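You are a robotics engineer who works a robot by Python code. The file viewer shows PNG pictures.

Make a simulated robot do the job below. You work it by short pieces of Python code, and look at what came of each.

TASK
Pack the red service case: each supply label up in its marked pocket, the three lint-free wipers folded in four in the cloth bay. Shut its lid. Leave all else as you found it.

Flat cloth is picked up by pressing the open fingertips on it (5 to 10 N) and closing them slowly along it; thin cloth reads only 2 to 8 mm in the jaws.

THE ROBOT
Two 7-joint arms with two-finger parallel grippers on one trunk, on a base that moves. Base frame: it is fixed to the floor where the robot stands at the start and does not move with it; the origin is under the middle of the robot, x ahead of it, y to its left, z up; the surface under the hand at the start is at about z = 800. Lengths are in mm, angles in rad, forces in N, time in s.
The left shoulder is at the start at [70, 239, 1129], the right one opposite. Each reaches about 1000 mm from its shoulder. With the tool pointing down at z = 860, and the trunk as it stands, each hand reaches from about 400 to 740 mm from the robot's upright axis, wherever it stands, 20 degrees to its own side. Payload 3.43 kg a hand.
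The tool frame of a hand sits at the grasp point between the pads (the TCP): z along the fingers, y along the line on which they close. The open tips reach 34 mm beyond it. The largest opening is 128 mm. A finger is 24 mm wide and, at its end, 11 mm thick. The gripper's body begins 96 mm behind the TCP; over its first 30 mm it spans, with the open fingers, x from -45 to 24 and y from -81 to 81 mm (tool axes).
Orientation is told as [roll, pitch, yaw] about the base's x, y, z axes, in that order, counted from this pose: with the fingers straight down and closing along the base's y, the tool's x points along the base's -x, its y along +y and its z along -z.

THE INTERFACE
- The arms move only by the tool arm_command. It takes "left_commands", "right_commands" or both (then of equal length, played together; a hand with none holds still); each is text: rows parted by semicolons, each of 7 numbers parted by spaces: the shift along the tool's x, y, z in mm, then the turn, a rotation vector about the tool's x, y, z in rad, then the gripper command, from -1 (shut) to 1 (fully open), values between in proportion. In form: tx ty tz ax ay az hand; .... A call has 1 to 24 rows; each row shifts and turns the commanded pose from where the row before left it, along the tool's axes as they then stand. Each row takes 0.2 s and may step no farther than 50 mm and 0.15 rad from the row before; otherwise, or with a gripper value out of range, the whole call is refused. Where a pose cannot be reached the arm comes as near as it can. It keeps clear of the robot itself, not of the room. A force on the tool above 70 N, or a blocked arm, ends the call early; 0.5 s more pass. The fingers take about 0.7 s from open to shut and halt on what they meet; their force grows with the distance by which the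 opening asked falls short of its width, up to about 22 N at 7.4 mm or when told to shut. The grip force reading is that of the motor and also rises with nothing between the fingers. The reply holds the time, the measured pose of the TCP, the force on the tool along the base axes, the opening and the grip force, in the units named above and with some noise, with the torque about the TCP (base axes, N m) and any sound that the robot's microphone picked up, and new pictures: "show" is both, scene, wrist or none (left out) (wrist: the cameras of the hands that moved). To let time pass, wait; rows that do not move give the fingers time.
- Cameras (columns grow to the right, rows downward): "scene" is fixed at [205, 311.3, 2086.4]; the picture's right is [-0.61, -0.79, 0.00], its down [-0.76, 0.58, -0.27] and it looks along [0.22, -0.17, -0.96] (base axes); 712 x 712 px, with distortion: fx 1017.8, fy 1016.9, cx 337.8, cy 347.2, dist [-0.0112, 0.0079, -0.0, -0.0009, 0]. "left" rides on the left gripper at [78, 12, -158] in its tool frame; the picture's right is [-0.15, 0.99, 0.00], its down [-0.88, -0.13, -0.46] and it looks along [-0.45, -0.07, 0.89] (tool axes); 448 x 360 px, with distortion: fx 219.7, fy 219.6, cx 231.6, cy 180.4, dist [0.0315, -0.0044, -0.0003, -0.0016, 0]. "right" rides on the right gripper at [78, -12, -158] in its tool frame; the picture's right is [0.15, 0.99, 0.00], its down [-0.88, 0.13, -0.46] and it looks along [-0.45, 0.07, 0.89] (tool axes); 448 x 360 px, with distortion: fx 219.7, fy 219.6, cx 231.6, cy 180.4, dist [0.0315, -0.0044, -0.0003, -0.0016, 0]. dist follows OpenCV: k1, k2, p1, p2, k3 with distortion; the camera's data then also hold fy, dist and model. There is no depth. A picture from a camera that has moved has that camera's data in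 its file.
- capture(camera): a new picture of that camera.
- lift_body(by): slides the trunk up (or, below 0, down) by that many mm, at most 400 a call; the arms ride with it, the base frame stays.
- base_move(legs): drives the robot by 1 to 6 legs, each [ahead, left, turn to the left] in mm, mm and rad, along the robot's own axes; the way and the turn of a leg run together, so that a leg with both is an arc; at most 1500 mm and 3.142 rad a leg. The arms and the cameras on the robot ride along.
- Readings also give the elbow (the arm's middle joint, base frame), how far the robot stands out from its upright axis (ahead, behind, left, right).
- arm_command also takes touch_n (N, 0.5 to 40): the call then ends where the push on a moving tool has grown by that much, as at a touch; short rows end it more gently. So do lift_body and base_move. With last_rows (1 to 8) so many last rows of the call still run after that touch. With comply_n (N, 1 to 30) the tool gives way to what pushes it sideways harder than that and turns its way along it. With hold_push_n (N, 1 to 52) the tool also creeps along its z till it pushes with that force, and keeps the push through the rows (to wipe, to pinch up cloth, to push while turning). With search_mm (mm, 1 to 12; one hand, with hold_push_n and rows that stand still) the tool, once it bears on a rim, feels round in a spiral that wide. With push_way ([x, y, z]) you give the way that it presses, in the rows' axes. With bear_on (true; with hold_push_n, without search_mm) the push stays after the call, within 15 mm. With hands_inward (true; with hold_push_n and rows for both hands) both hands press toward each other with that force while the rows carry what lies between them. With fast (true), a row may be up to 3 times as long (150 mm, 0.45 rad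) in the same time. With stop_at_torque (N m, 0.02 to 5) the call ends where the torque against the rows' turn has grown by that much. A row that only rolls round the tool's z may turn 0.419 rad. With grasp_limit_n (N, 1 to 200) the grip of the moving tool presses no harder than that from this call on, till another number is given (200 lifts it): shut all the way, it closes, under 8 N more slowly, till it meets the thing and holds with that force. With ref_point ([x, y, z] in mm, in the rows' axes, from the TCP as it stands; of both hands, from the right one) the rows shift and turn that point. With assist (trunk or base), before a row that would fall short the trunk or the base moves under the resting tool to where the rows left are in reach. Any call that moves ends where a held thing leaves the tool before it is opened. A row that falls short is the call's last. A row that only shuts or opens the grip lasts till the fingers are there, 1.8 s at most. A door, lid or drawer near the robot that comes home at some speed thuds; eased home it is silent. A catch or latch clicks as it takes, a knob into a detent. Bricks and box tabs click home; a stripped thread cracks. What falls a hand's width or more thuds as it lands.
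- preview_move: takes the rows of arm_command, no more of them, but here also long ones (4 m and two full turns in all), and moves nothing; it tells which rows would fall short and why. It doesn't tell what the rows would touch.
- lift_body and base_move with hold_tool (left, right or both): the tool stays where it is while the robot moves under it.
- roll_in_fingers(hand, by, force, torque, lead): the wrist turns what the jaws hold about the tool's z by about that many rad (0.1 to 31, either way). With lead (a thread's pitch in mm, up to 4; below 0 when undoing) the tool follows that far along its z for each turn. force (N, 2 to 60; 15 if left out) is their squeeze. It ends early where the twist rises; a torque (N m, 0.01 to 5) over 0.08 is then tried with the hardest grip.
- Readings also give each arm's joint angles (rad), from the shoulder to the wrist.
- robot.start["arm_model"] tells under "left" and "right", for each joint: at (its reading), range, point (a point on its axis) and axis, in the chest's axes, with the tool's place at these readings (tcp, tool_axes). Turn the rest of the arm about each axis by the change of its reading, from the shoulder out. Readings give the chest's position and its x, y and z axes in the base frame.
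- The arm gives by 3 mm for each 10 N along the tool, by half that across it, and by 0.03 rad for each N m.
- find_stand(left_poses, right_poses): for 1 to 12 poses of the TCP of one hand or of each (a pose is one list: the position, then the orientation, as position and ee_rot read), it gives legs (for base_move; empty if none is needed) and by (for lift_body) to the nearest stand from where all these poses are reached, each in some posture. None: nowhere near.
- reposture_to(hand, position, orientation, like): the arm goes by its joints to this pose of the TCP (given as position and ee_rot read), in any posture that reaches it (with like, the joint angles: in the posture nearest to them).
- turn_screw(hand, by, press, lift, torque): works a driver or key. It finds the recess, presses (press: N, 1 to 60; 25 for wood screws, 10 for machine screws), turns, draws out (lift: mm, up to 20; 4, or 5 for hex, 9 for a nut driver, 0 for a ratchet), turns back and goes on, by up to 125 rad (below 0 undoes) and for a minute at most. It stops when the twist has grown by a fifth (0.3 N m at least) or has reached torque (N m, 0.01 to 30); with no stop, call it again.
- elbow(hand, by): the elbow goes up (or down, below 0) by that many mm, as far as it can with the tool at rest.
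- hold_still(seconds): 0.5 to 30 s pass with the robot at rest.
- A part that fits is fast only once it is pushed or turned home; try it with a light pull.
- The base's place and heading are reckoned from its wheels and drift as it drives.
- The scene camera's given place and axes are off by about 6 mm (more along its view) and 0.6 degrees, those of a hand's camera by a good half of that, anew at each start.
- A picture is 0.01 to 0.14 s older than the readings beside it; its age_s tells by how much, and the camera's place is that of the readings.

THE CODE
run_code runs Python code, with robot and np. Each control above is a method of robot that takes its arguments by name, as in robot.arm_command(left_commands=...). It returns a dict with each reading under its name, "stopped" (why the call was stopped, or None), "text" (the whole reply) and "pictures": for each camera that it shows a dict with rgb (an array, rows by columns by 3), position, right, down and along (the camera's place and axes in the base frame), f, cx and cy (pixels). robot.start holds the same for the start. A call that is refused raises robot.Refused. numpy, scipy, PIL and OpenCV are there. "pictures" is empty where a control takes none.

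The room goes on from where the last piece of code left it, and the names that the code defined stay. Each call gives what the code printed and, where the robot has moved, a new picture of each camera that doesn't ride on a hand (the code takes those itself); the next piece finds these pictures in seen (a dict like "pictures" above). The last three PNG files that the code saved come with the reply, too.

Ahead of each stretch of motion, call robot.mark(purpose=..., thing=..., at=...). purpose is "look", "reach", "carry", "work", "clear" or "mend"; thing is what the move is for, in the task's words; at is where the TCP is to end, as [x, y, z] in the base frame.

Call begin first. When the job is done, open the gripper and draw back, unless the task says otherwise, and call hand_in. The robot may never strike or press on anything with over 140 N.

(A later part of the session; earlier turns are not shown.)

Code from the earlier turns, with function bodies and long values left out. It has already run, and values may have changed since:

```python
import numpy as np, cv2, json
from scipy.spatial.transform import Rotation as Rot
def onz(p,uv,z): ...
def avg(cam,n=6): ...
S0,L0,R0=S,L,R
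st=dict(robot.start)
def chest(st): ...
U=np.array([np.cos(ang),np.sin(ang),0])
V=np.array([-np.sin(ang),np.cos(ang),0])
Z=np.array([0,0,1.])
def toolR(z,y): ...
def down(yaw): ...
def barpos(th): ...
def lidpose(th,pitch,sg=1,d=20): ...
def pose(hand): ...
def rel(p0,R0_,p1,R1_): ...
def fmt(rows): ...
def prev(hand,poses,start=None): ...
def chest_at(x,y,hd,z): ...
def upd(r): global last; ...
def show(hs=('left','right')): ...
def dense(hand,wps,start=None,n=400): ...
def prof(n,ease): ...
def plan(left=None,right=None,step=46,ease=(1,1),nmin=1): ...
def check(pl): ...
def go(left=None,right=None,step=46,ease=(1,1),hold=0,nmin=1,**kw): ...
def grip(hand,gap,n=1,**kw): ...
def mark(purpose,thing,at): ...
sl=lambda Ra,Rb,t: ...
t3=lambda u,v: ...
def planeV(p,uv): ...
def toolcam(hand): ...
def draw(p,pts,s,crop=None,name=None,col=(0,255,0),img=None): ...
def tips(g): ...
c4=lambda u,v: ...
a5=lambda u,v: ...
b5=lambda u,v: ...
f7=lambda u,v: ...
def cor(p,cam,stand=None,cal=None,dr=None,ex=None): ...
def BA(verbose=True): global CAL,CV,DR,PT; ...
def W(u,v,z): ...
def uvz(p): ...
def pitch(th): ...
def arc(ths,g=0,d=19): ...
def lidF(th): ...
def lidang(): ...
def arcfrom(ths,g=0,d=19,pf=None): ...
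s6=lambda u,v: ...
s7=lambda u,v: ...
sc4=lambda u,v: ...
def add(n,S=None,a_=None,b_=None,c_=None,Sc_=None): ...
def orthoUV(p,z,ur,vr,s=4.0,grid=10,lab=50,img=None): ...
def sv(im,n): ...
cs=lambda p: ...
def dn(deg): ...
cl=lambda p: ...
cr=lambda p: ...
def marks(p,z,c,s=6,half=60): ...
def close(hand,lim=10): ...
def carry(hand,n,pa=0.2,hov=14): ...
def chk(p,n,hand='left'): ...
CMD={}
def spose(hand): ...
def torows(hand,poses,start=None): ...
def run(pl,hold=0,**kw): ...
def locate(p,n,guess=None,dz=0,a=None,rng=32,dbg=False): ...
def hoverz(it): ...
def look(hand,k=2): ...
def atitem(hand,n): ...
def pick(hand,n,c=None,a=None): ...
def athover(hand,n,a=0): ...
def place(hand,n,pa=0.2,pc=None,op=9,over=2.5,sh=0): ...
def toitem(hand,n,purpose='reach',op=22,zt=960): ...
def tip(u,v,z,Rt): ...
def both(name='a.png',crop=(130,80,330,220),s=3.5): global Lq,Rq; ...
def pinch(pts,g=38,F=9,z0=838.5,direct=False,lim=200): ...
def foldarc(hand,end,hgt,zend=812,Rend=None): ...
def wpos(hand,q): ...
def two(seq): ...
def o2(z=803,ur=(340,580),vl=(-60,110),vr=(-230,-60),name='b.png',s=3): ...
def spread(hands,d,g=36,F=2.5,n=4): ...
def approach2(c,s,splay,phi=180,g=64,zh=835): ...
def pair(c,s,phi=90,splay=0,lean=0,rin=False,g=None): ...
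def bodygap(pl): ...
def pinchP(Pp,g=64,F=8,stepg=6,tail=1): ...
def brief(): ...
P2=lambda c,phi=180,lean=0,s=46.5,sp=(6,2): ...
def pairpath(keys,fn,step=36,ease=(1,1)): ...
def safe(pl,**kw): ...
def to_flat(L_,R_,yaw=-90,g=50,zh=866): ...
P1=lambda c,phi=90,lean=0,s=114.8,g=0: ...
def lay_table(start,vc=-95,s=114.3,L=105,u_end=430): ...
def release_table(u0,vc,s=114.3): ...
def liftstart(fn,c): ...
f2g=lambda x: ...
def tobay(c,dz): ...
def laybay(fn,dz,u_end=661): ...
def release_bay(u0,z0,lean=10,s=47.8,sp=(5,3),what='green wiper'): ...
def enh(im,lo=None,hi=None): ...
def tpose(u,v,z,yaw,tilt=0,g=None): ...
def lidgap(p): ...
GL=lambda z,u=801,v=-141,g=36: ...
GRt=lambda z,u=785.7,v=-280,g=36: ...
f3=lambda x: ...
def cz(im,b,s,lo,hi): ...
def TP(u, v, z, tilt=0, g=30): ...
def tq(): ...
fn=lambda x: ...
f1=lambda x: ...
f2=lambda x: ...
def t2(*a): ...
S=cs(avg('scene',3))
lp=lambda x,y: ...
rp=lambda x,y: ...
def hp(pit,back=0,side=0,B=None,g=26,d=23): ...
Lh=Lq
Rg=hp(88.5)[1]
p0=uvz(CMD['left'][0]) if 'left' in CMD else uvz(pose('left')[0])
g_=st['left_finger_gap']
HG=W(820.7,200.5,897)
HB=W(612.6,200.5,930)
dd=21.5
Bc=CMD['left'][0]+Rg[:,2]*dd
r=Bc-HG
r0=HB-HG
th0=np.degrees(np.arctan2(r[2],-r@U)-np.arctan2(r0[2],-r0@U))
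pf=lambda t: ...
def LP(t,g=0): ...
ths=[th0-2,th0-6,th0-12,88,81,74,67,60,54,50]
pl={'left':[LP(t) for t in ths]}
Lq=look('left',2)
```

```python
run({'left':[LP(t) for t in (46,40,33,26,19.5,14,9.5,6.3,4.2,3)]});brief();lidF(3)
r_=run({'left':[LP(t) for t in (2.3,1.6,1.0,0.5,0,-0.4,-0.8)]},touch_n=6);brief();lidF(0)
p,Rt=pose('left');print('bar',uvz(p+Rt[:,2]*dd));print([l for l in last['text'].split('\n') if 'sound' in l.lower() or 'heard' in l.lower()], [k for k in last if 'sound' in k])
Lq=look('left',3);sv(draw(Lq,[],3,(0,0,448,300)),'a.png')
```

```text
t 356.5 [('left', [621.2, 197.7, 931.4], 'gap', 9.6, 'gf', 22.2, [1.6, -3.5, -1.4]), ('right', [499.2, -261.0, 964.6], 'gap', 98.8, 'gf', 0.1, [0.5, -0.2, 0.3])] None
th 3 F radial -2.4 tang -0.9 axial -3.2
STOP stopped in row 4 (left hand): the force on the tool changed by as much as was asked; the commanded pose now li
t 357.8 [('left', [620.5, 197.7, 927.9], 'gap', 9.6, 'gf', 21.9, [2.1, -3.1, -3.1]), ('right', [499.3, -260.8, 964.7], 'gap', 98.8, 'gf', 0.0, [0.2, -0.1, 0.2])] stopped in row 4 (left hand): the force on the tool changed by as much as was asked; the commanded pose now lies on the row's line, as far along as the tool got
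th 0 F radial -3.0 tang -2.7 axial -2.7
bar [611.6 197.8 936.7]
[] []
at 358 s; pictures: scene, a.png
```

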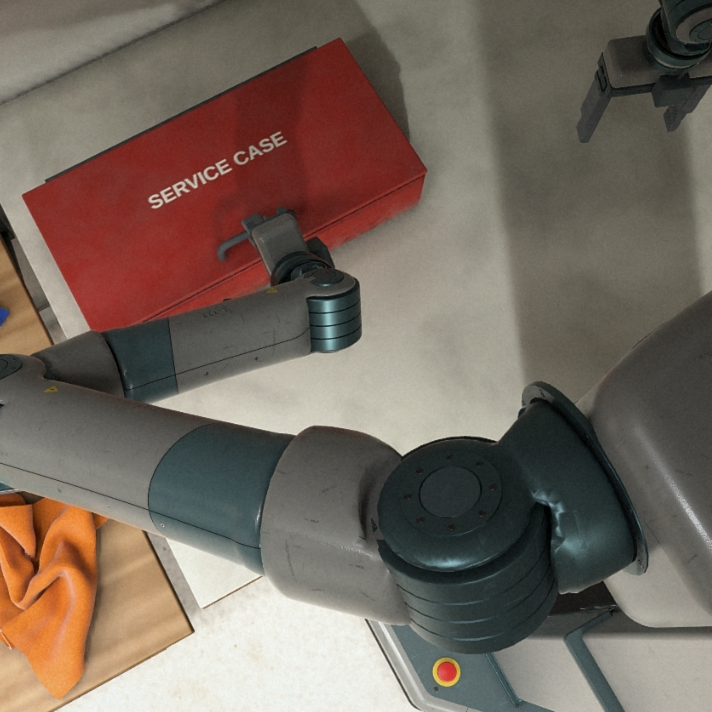

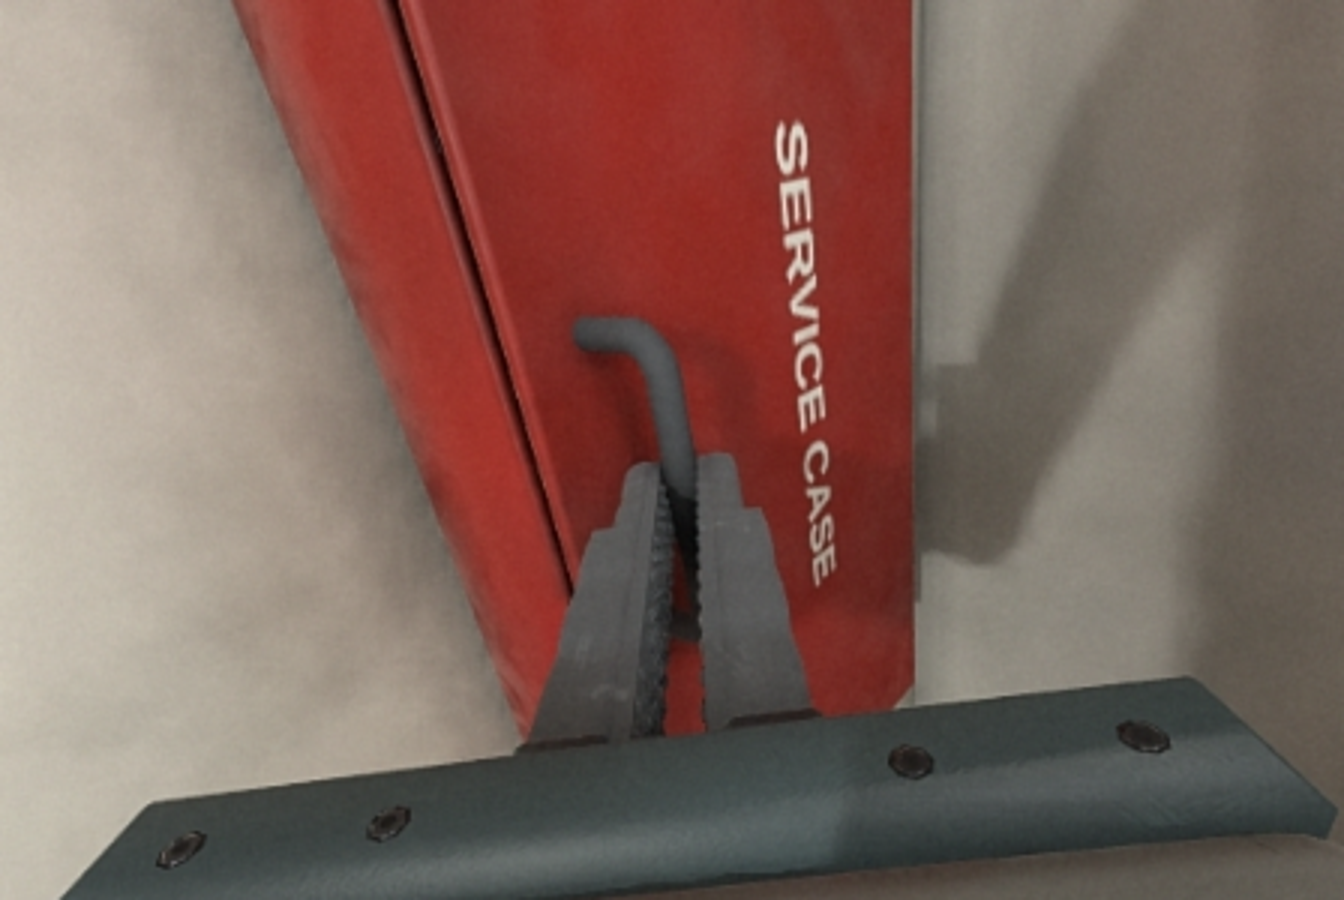

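```python
p,Rt=pose('left')
r_=run({'left':[(p-Z*k-U*.15*k+V*-.1*k,Rt,0) for k in (1.5,3,4.5,6,7)]},hold=1,touch_n=14);brief();lidF(0)
p,Rt=pose('left');print('bar',uvz(p+Rt[:,2]*dd));print(last['text'][-400:])
Lq2=look('left',3);sv(np.hstack([draw(Lq,[],6,(100,0,240,200)),draw(Lq2,[],6,(100,0,240,200))]),'a.png')
```

```text
t 359.1 [('left', [620.0, 197.8, 924.6], 'gap', 9.6, 'gf', 21.7, [1.3, -2.4, 4.8]), ('right', [499.0, -261.0, 964.6], 'gap', 98.8, 'gf', 0.0, [0.3, -0.3, 0.3])] None
th 0 F radial -0.9 tang 5.0 axial -2.2
bar [611.  197.8 933.4]
41, 2.224, -2.131, 1.567, 1.555]
right_elbow: [257.0, -610.0, 1254.0]
left joints allow a turn about the tool's z of: [3.84, -4.538]
trunk travel left (down, up): [-925.0, 15.0]
robot x, y, heading: [79.0, -6.8, -0.153]
stands out: [550.0, 300.0, 580.0, 650.0]
chest position: [83.4, -8.9, 1444.6]
chest axes: [[0.9877, -0.1562, -0.0029], [0.1563, 0.9877, 0.001], [0.0027, -0.0015, 1.0]]
heard: click
at 359 s; pictures: scene, a.png
```

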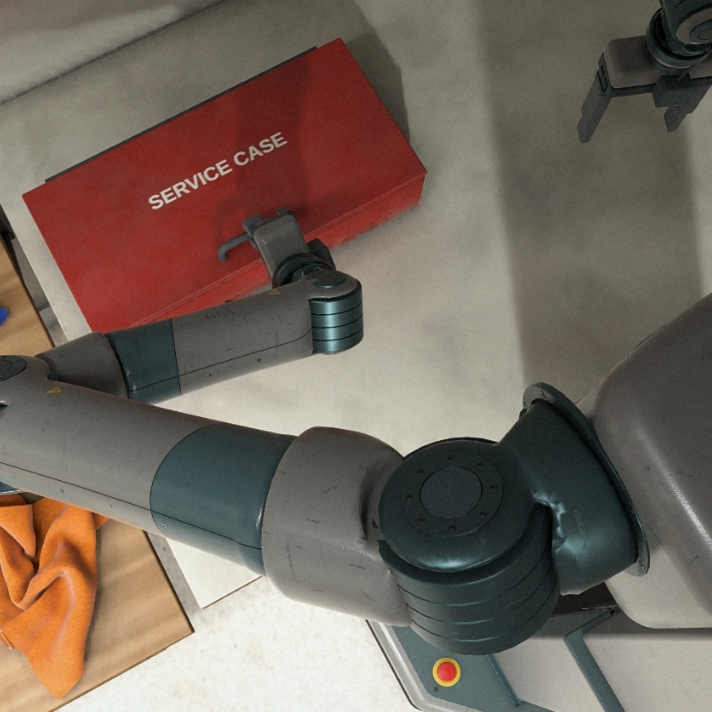

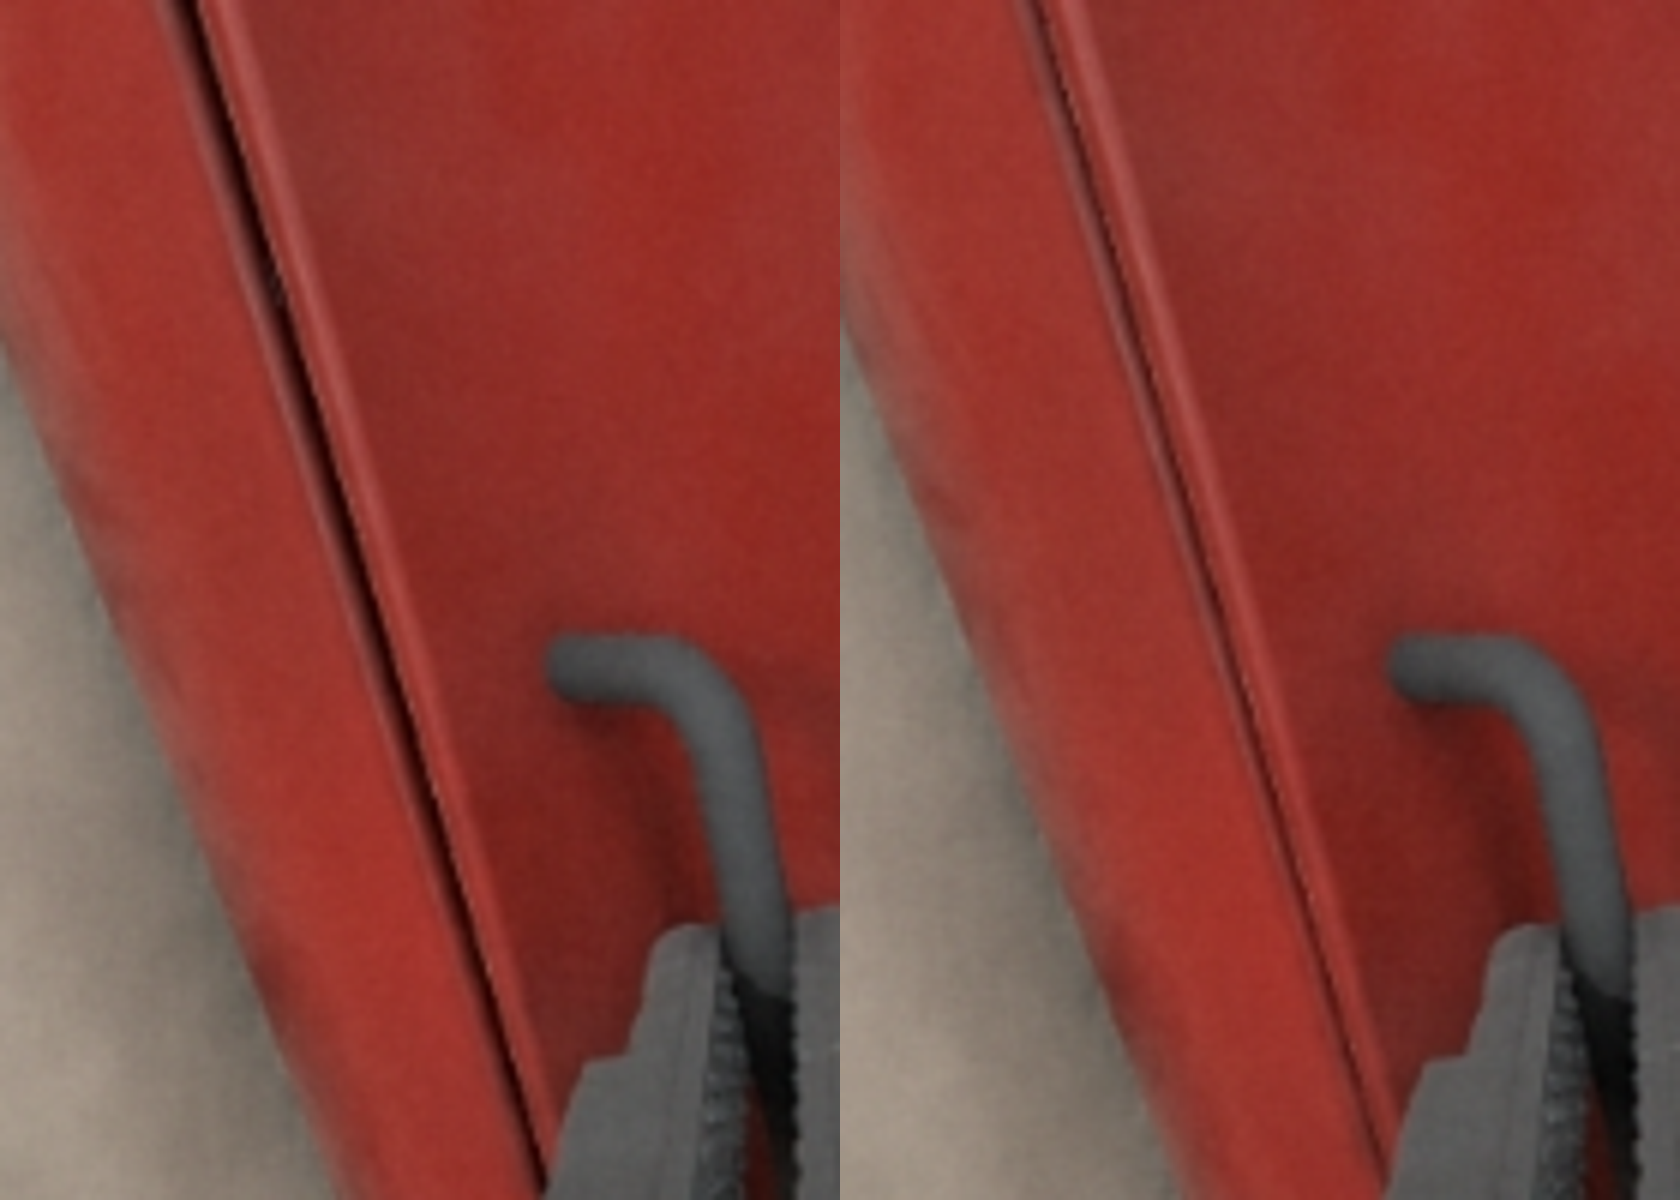

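```python
p,Rt=pose('left');z=Rt[:,2]
Rend=sl(Rt,dn(-90),.6);pend=W(520,215,1050)
mark('clear','lid',pend)
CMD.pop('left',None)
pl={'left':[(p+Z*.5,Rt,22),(p+Z*.5,Rt,22),(p-z*12,Rt,22),(p-z*34,Rt,22),(p-z*62+V*2,sl(Rt,Rend,.2),40),(W(540,206,1018),sl(Rt,Rend,.55),80),(W(526,212,1040),sl(Rt,Rend,.85),110),(pend,Rend,128)]}
print(check(pl));print([tuple(uvz(q[0]+q[1][:,2]*34).round()) for q in pl['left']])
for q in pl['left']: pass
assert 'every row is in reach' in check(pl)[1]
run(pl);brief();print(last['text'][-120:])
S=cs(avg('scene',4));S0=cs(robot.start['pictures']['scene'])
sv(np.hstack([orthoUV(S0,897,(520,880),(-120,500),1.4,grid=50),orthoUV(S,897,(520,880),(-120,500),1.4,grid=50)]),'a.png')
sv(np.hstack([S0['rgb'],S['rgb']]),'b.png')
Lq=look('left',3);sv(draw(Lq,[],3,(0,0,448,300)),'c.png')
```

```text
(8, 'every row is in reach')
[(np.float64(620.0), np.float64(198.0), np.float64(925.0)), (np.float64(620.0), np.float64(198.0), np.float64(925.0)), (np.float64(611.0), np.float64(198.0), np.float64(933.0)), (np.float64(596.0), np.float64(198.0), np.float64(948.0)), (np.float64(573.0), np.float64(200.0), np.float64(966.0)), (np.float64(557.0), np.float64(206.0), np.float64(989.0)), (np.float64(539.0), np.float64(212.0), np.float64(1009.0)), (np.float64(531.0), np.float64(215.0), np.float64(1018.0))]
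Traceback (most recent call last):
  File "code125", line 9, in <module>
    run(pl);brief();print(last['text'][-120:])
    ~~~^^^^
  File "code30", line 15, in run
    r=upd(robot.arm_command(**{hd+'_commands':fmt(rr[i:i+m]) for hd,rr in rows.items()},**kw))
          ~~~~~~~~~~~~~~~~~^^^^^^^^^^^^^^^^^^^^^^^^^^^^^^^^^^^^^^^^^^^^^^^^^^^^^^^^^^^^^^^^^^
Refused: row 6 steps farther than a row can; nothing moved
at 359 s; pictures: scene
```

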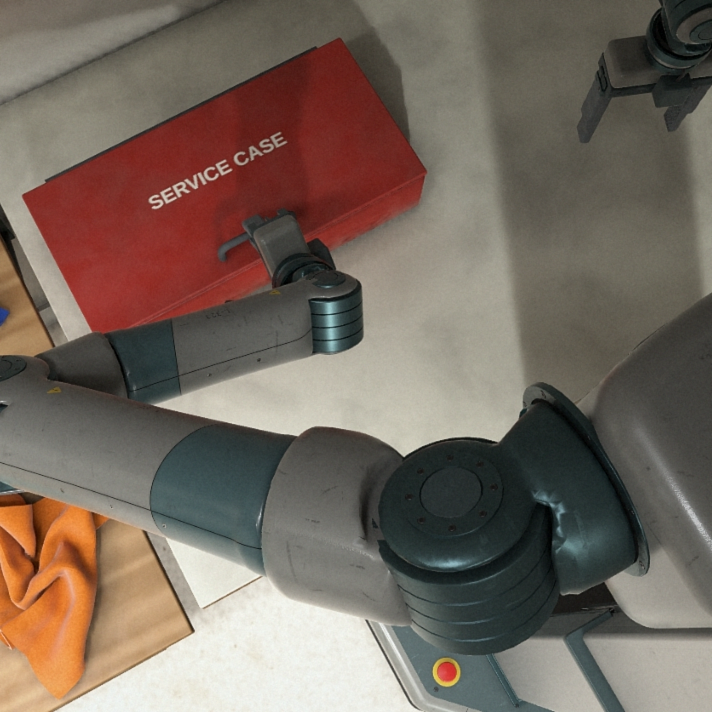

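```python
o=Z*2.5
pl={'left':[(p+o,Rt,22),(p+o,Rt,22),(p+o-z*12,Rt,22),(p+o-z*34,Rt,22),(p+o-z*62+V*2,sl(Rt,Rend,.2),40),(W(540,206,1018),sl(Rt,Rend,.5),80),(W(526,212,1040),sl(Rt,Rend,.8),110),(pend,Rend,128)],
    }
assert 'every row is in reach' in check(pl)[1]
run(pl);brief();print(last['text'][-120:])
S=cs(avg('scene',4));S0=cs(robot.start['pictures']['scene'])
sv(np.hstack([orthoUV(S0,897,(520,880),(-120,500),1.4,grid=50),orthoUV(S,897,(520,880),(-120,500),1.4,grid=50)]),'a.png')
sv(np.hstack([S0['rgb'],S['rgb']]),'b.png')
Lq=look('left',3);sv(draw(Lq,[],3,(0,0,448,300)),'c.png')
```

```text
t 362.0 [('left', [532.2, 217.5, 1015.2], 'gap', 128.0, 'gf', 0.1, [1.0, 0.2, -1.4]), ('right', [499.1, -260.3, 964.9], 'gap', 98.8, 'gf', 0.0, [-0.2, -0.1, -0.2])] None
osition: [84.0, -7.8, 1445.1]
chest axes: [[0.9877, -0.1563, -0.0032], [0.1563, 0.9877, 0.0002], [0.0032, -0.0007, 1.0]]
at 362 s; pictures: scene, a.png, b.png, c.png
```

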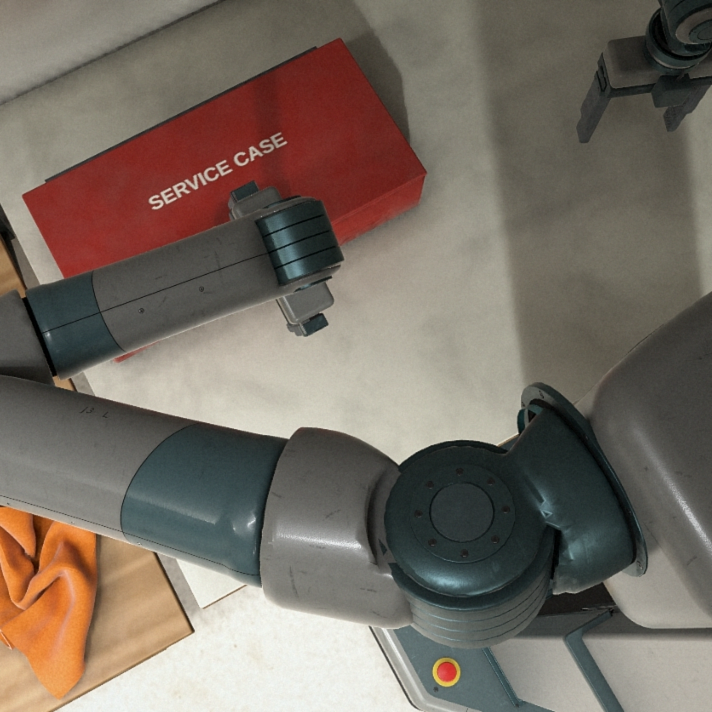

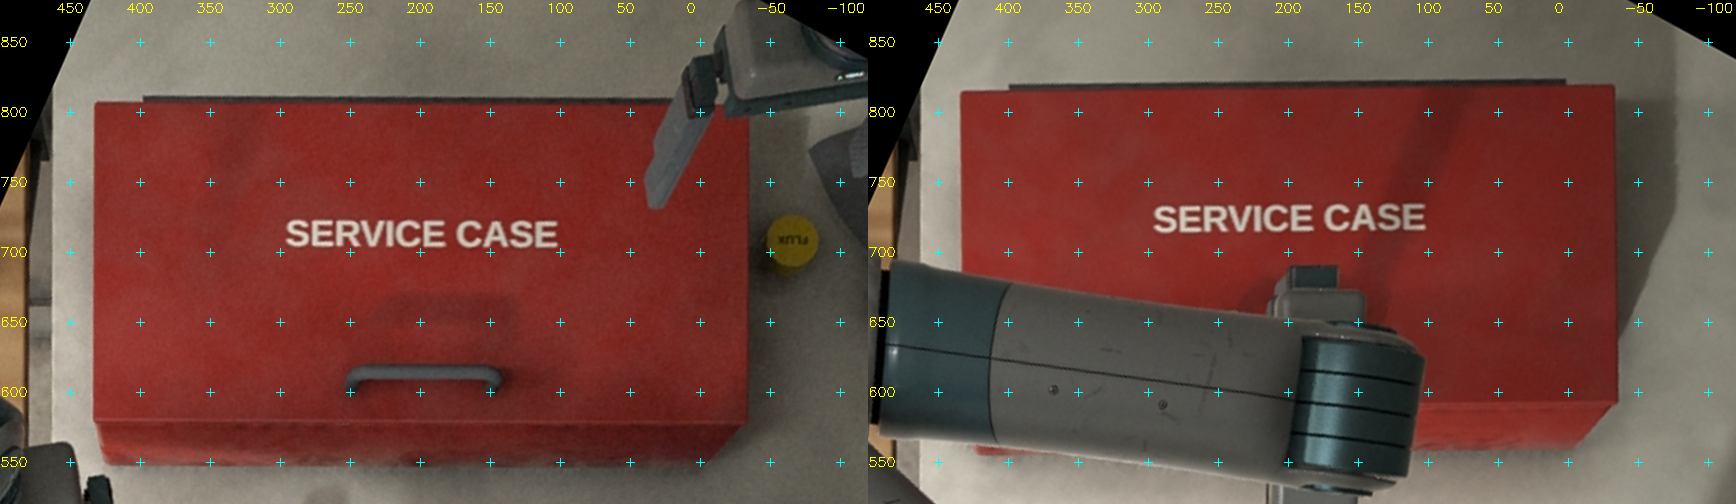

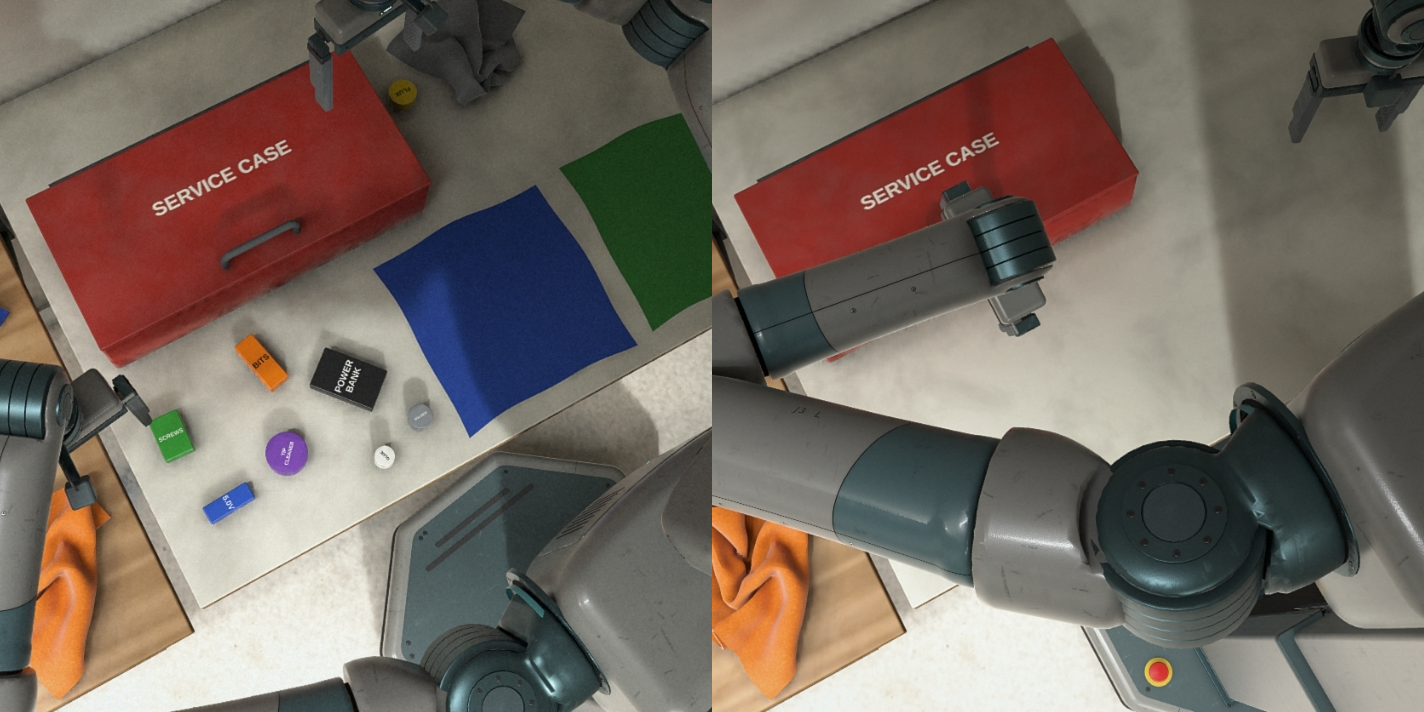

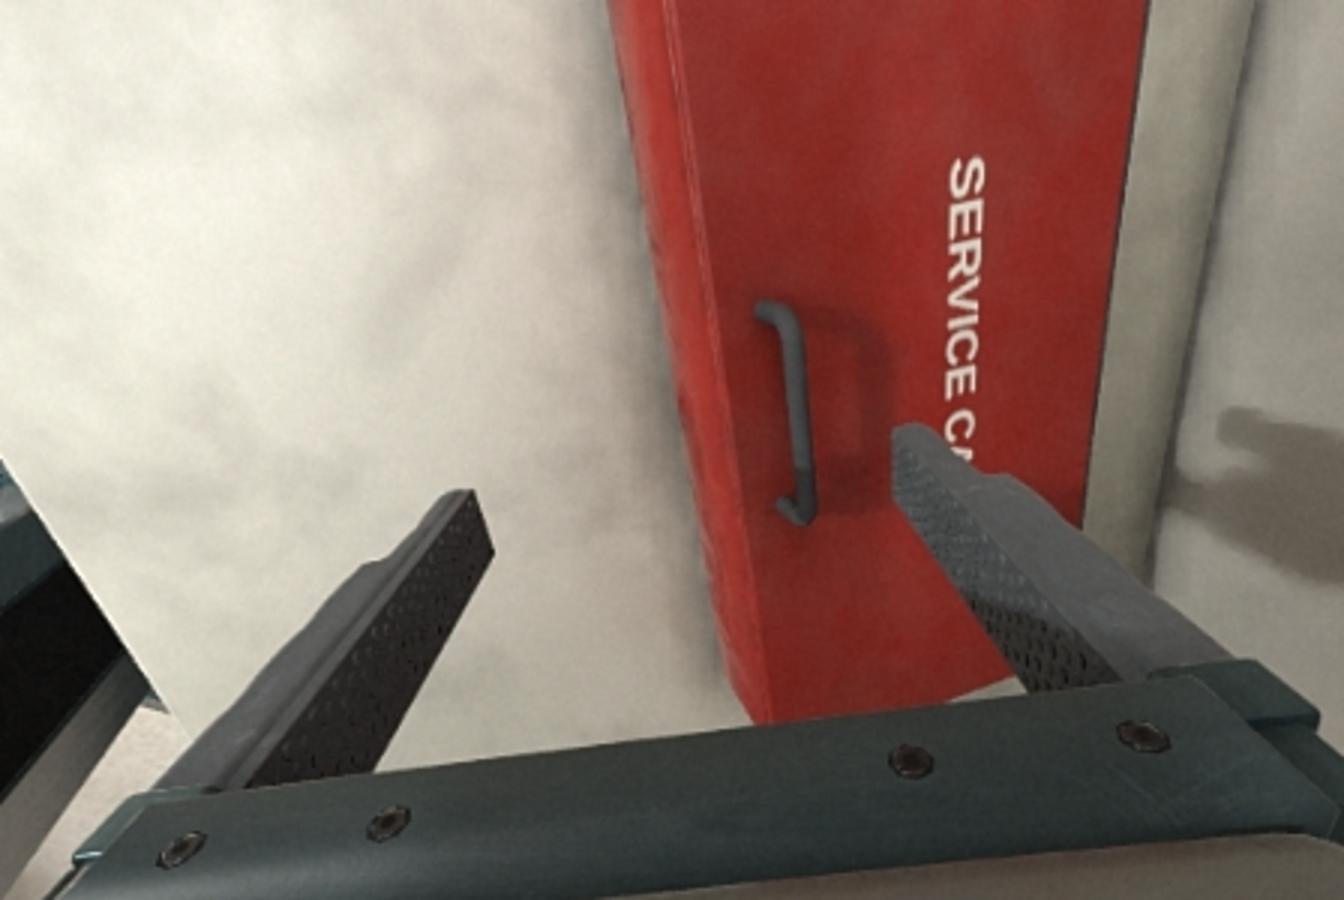

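Request:
hand_in()

```text
Handed in.
```

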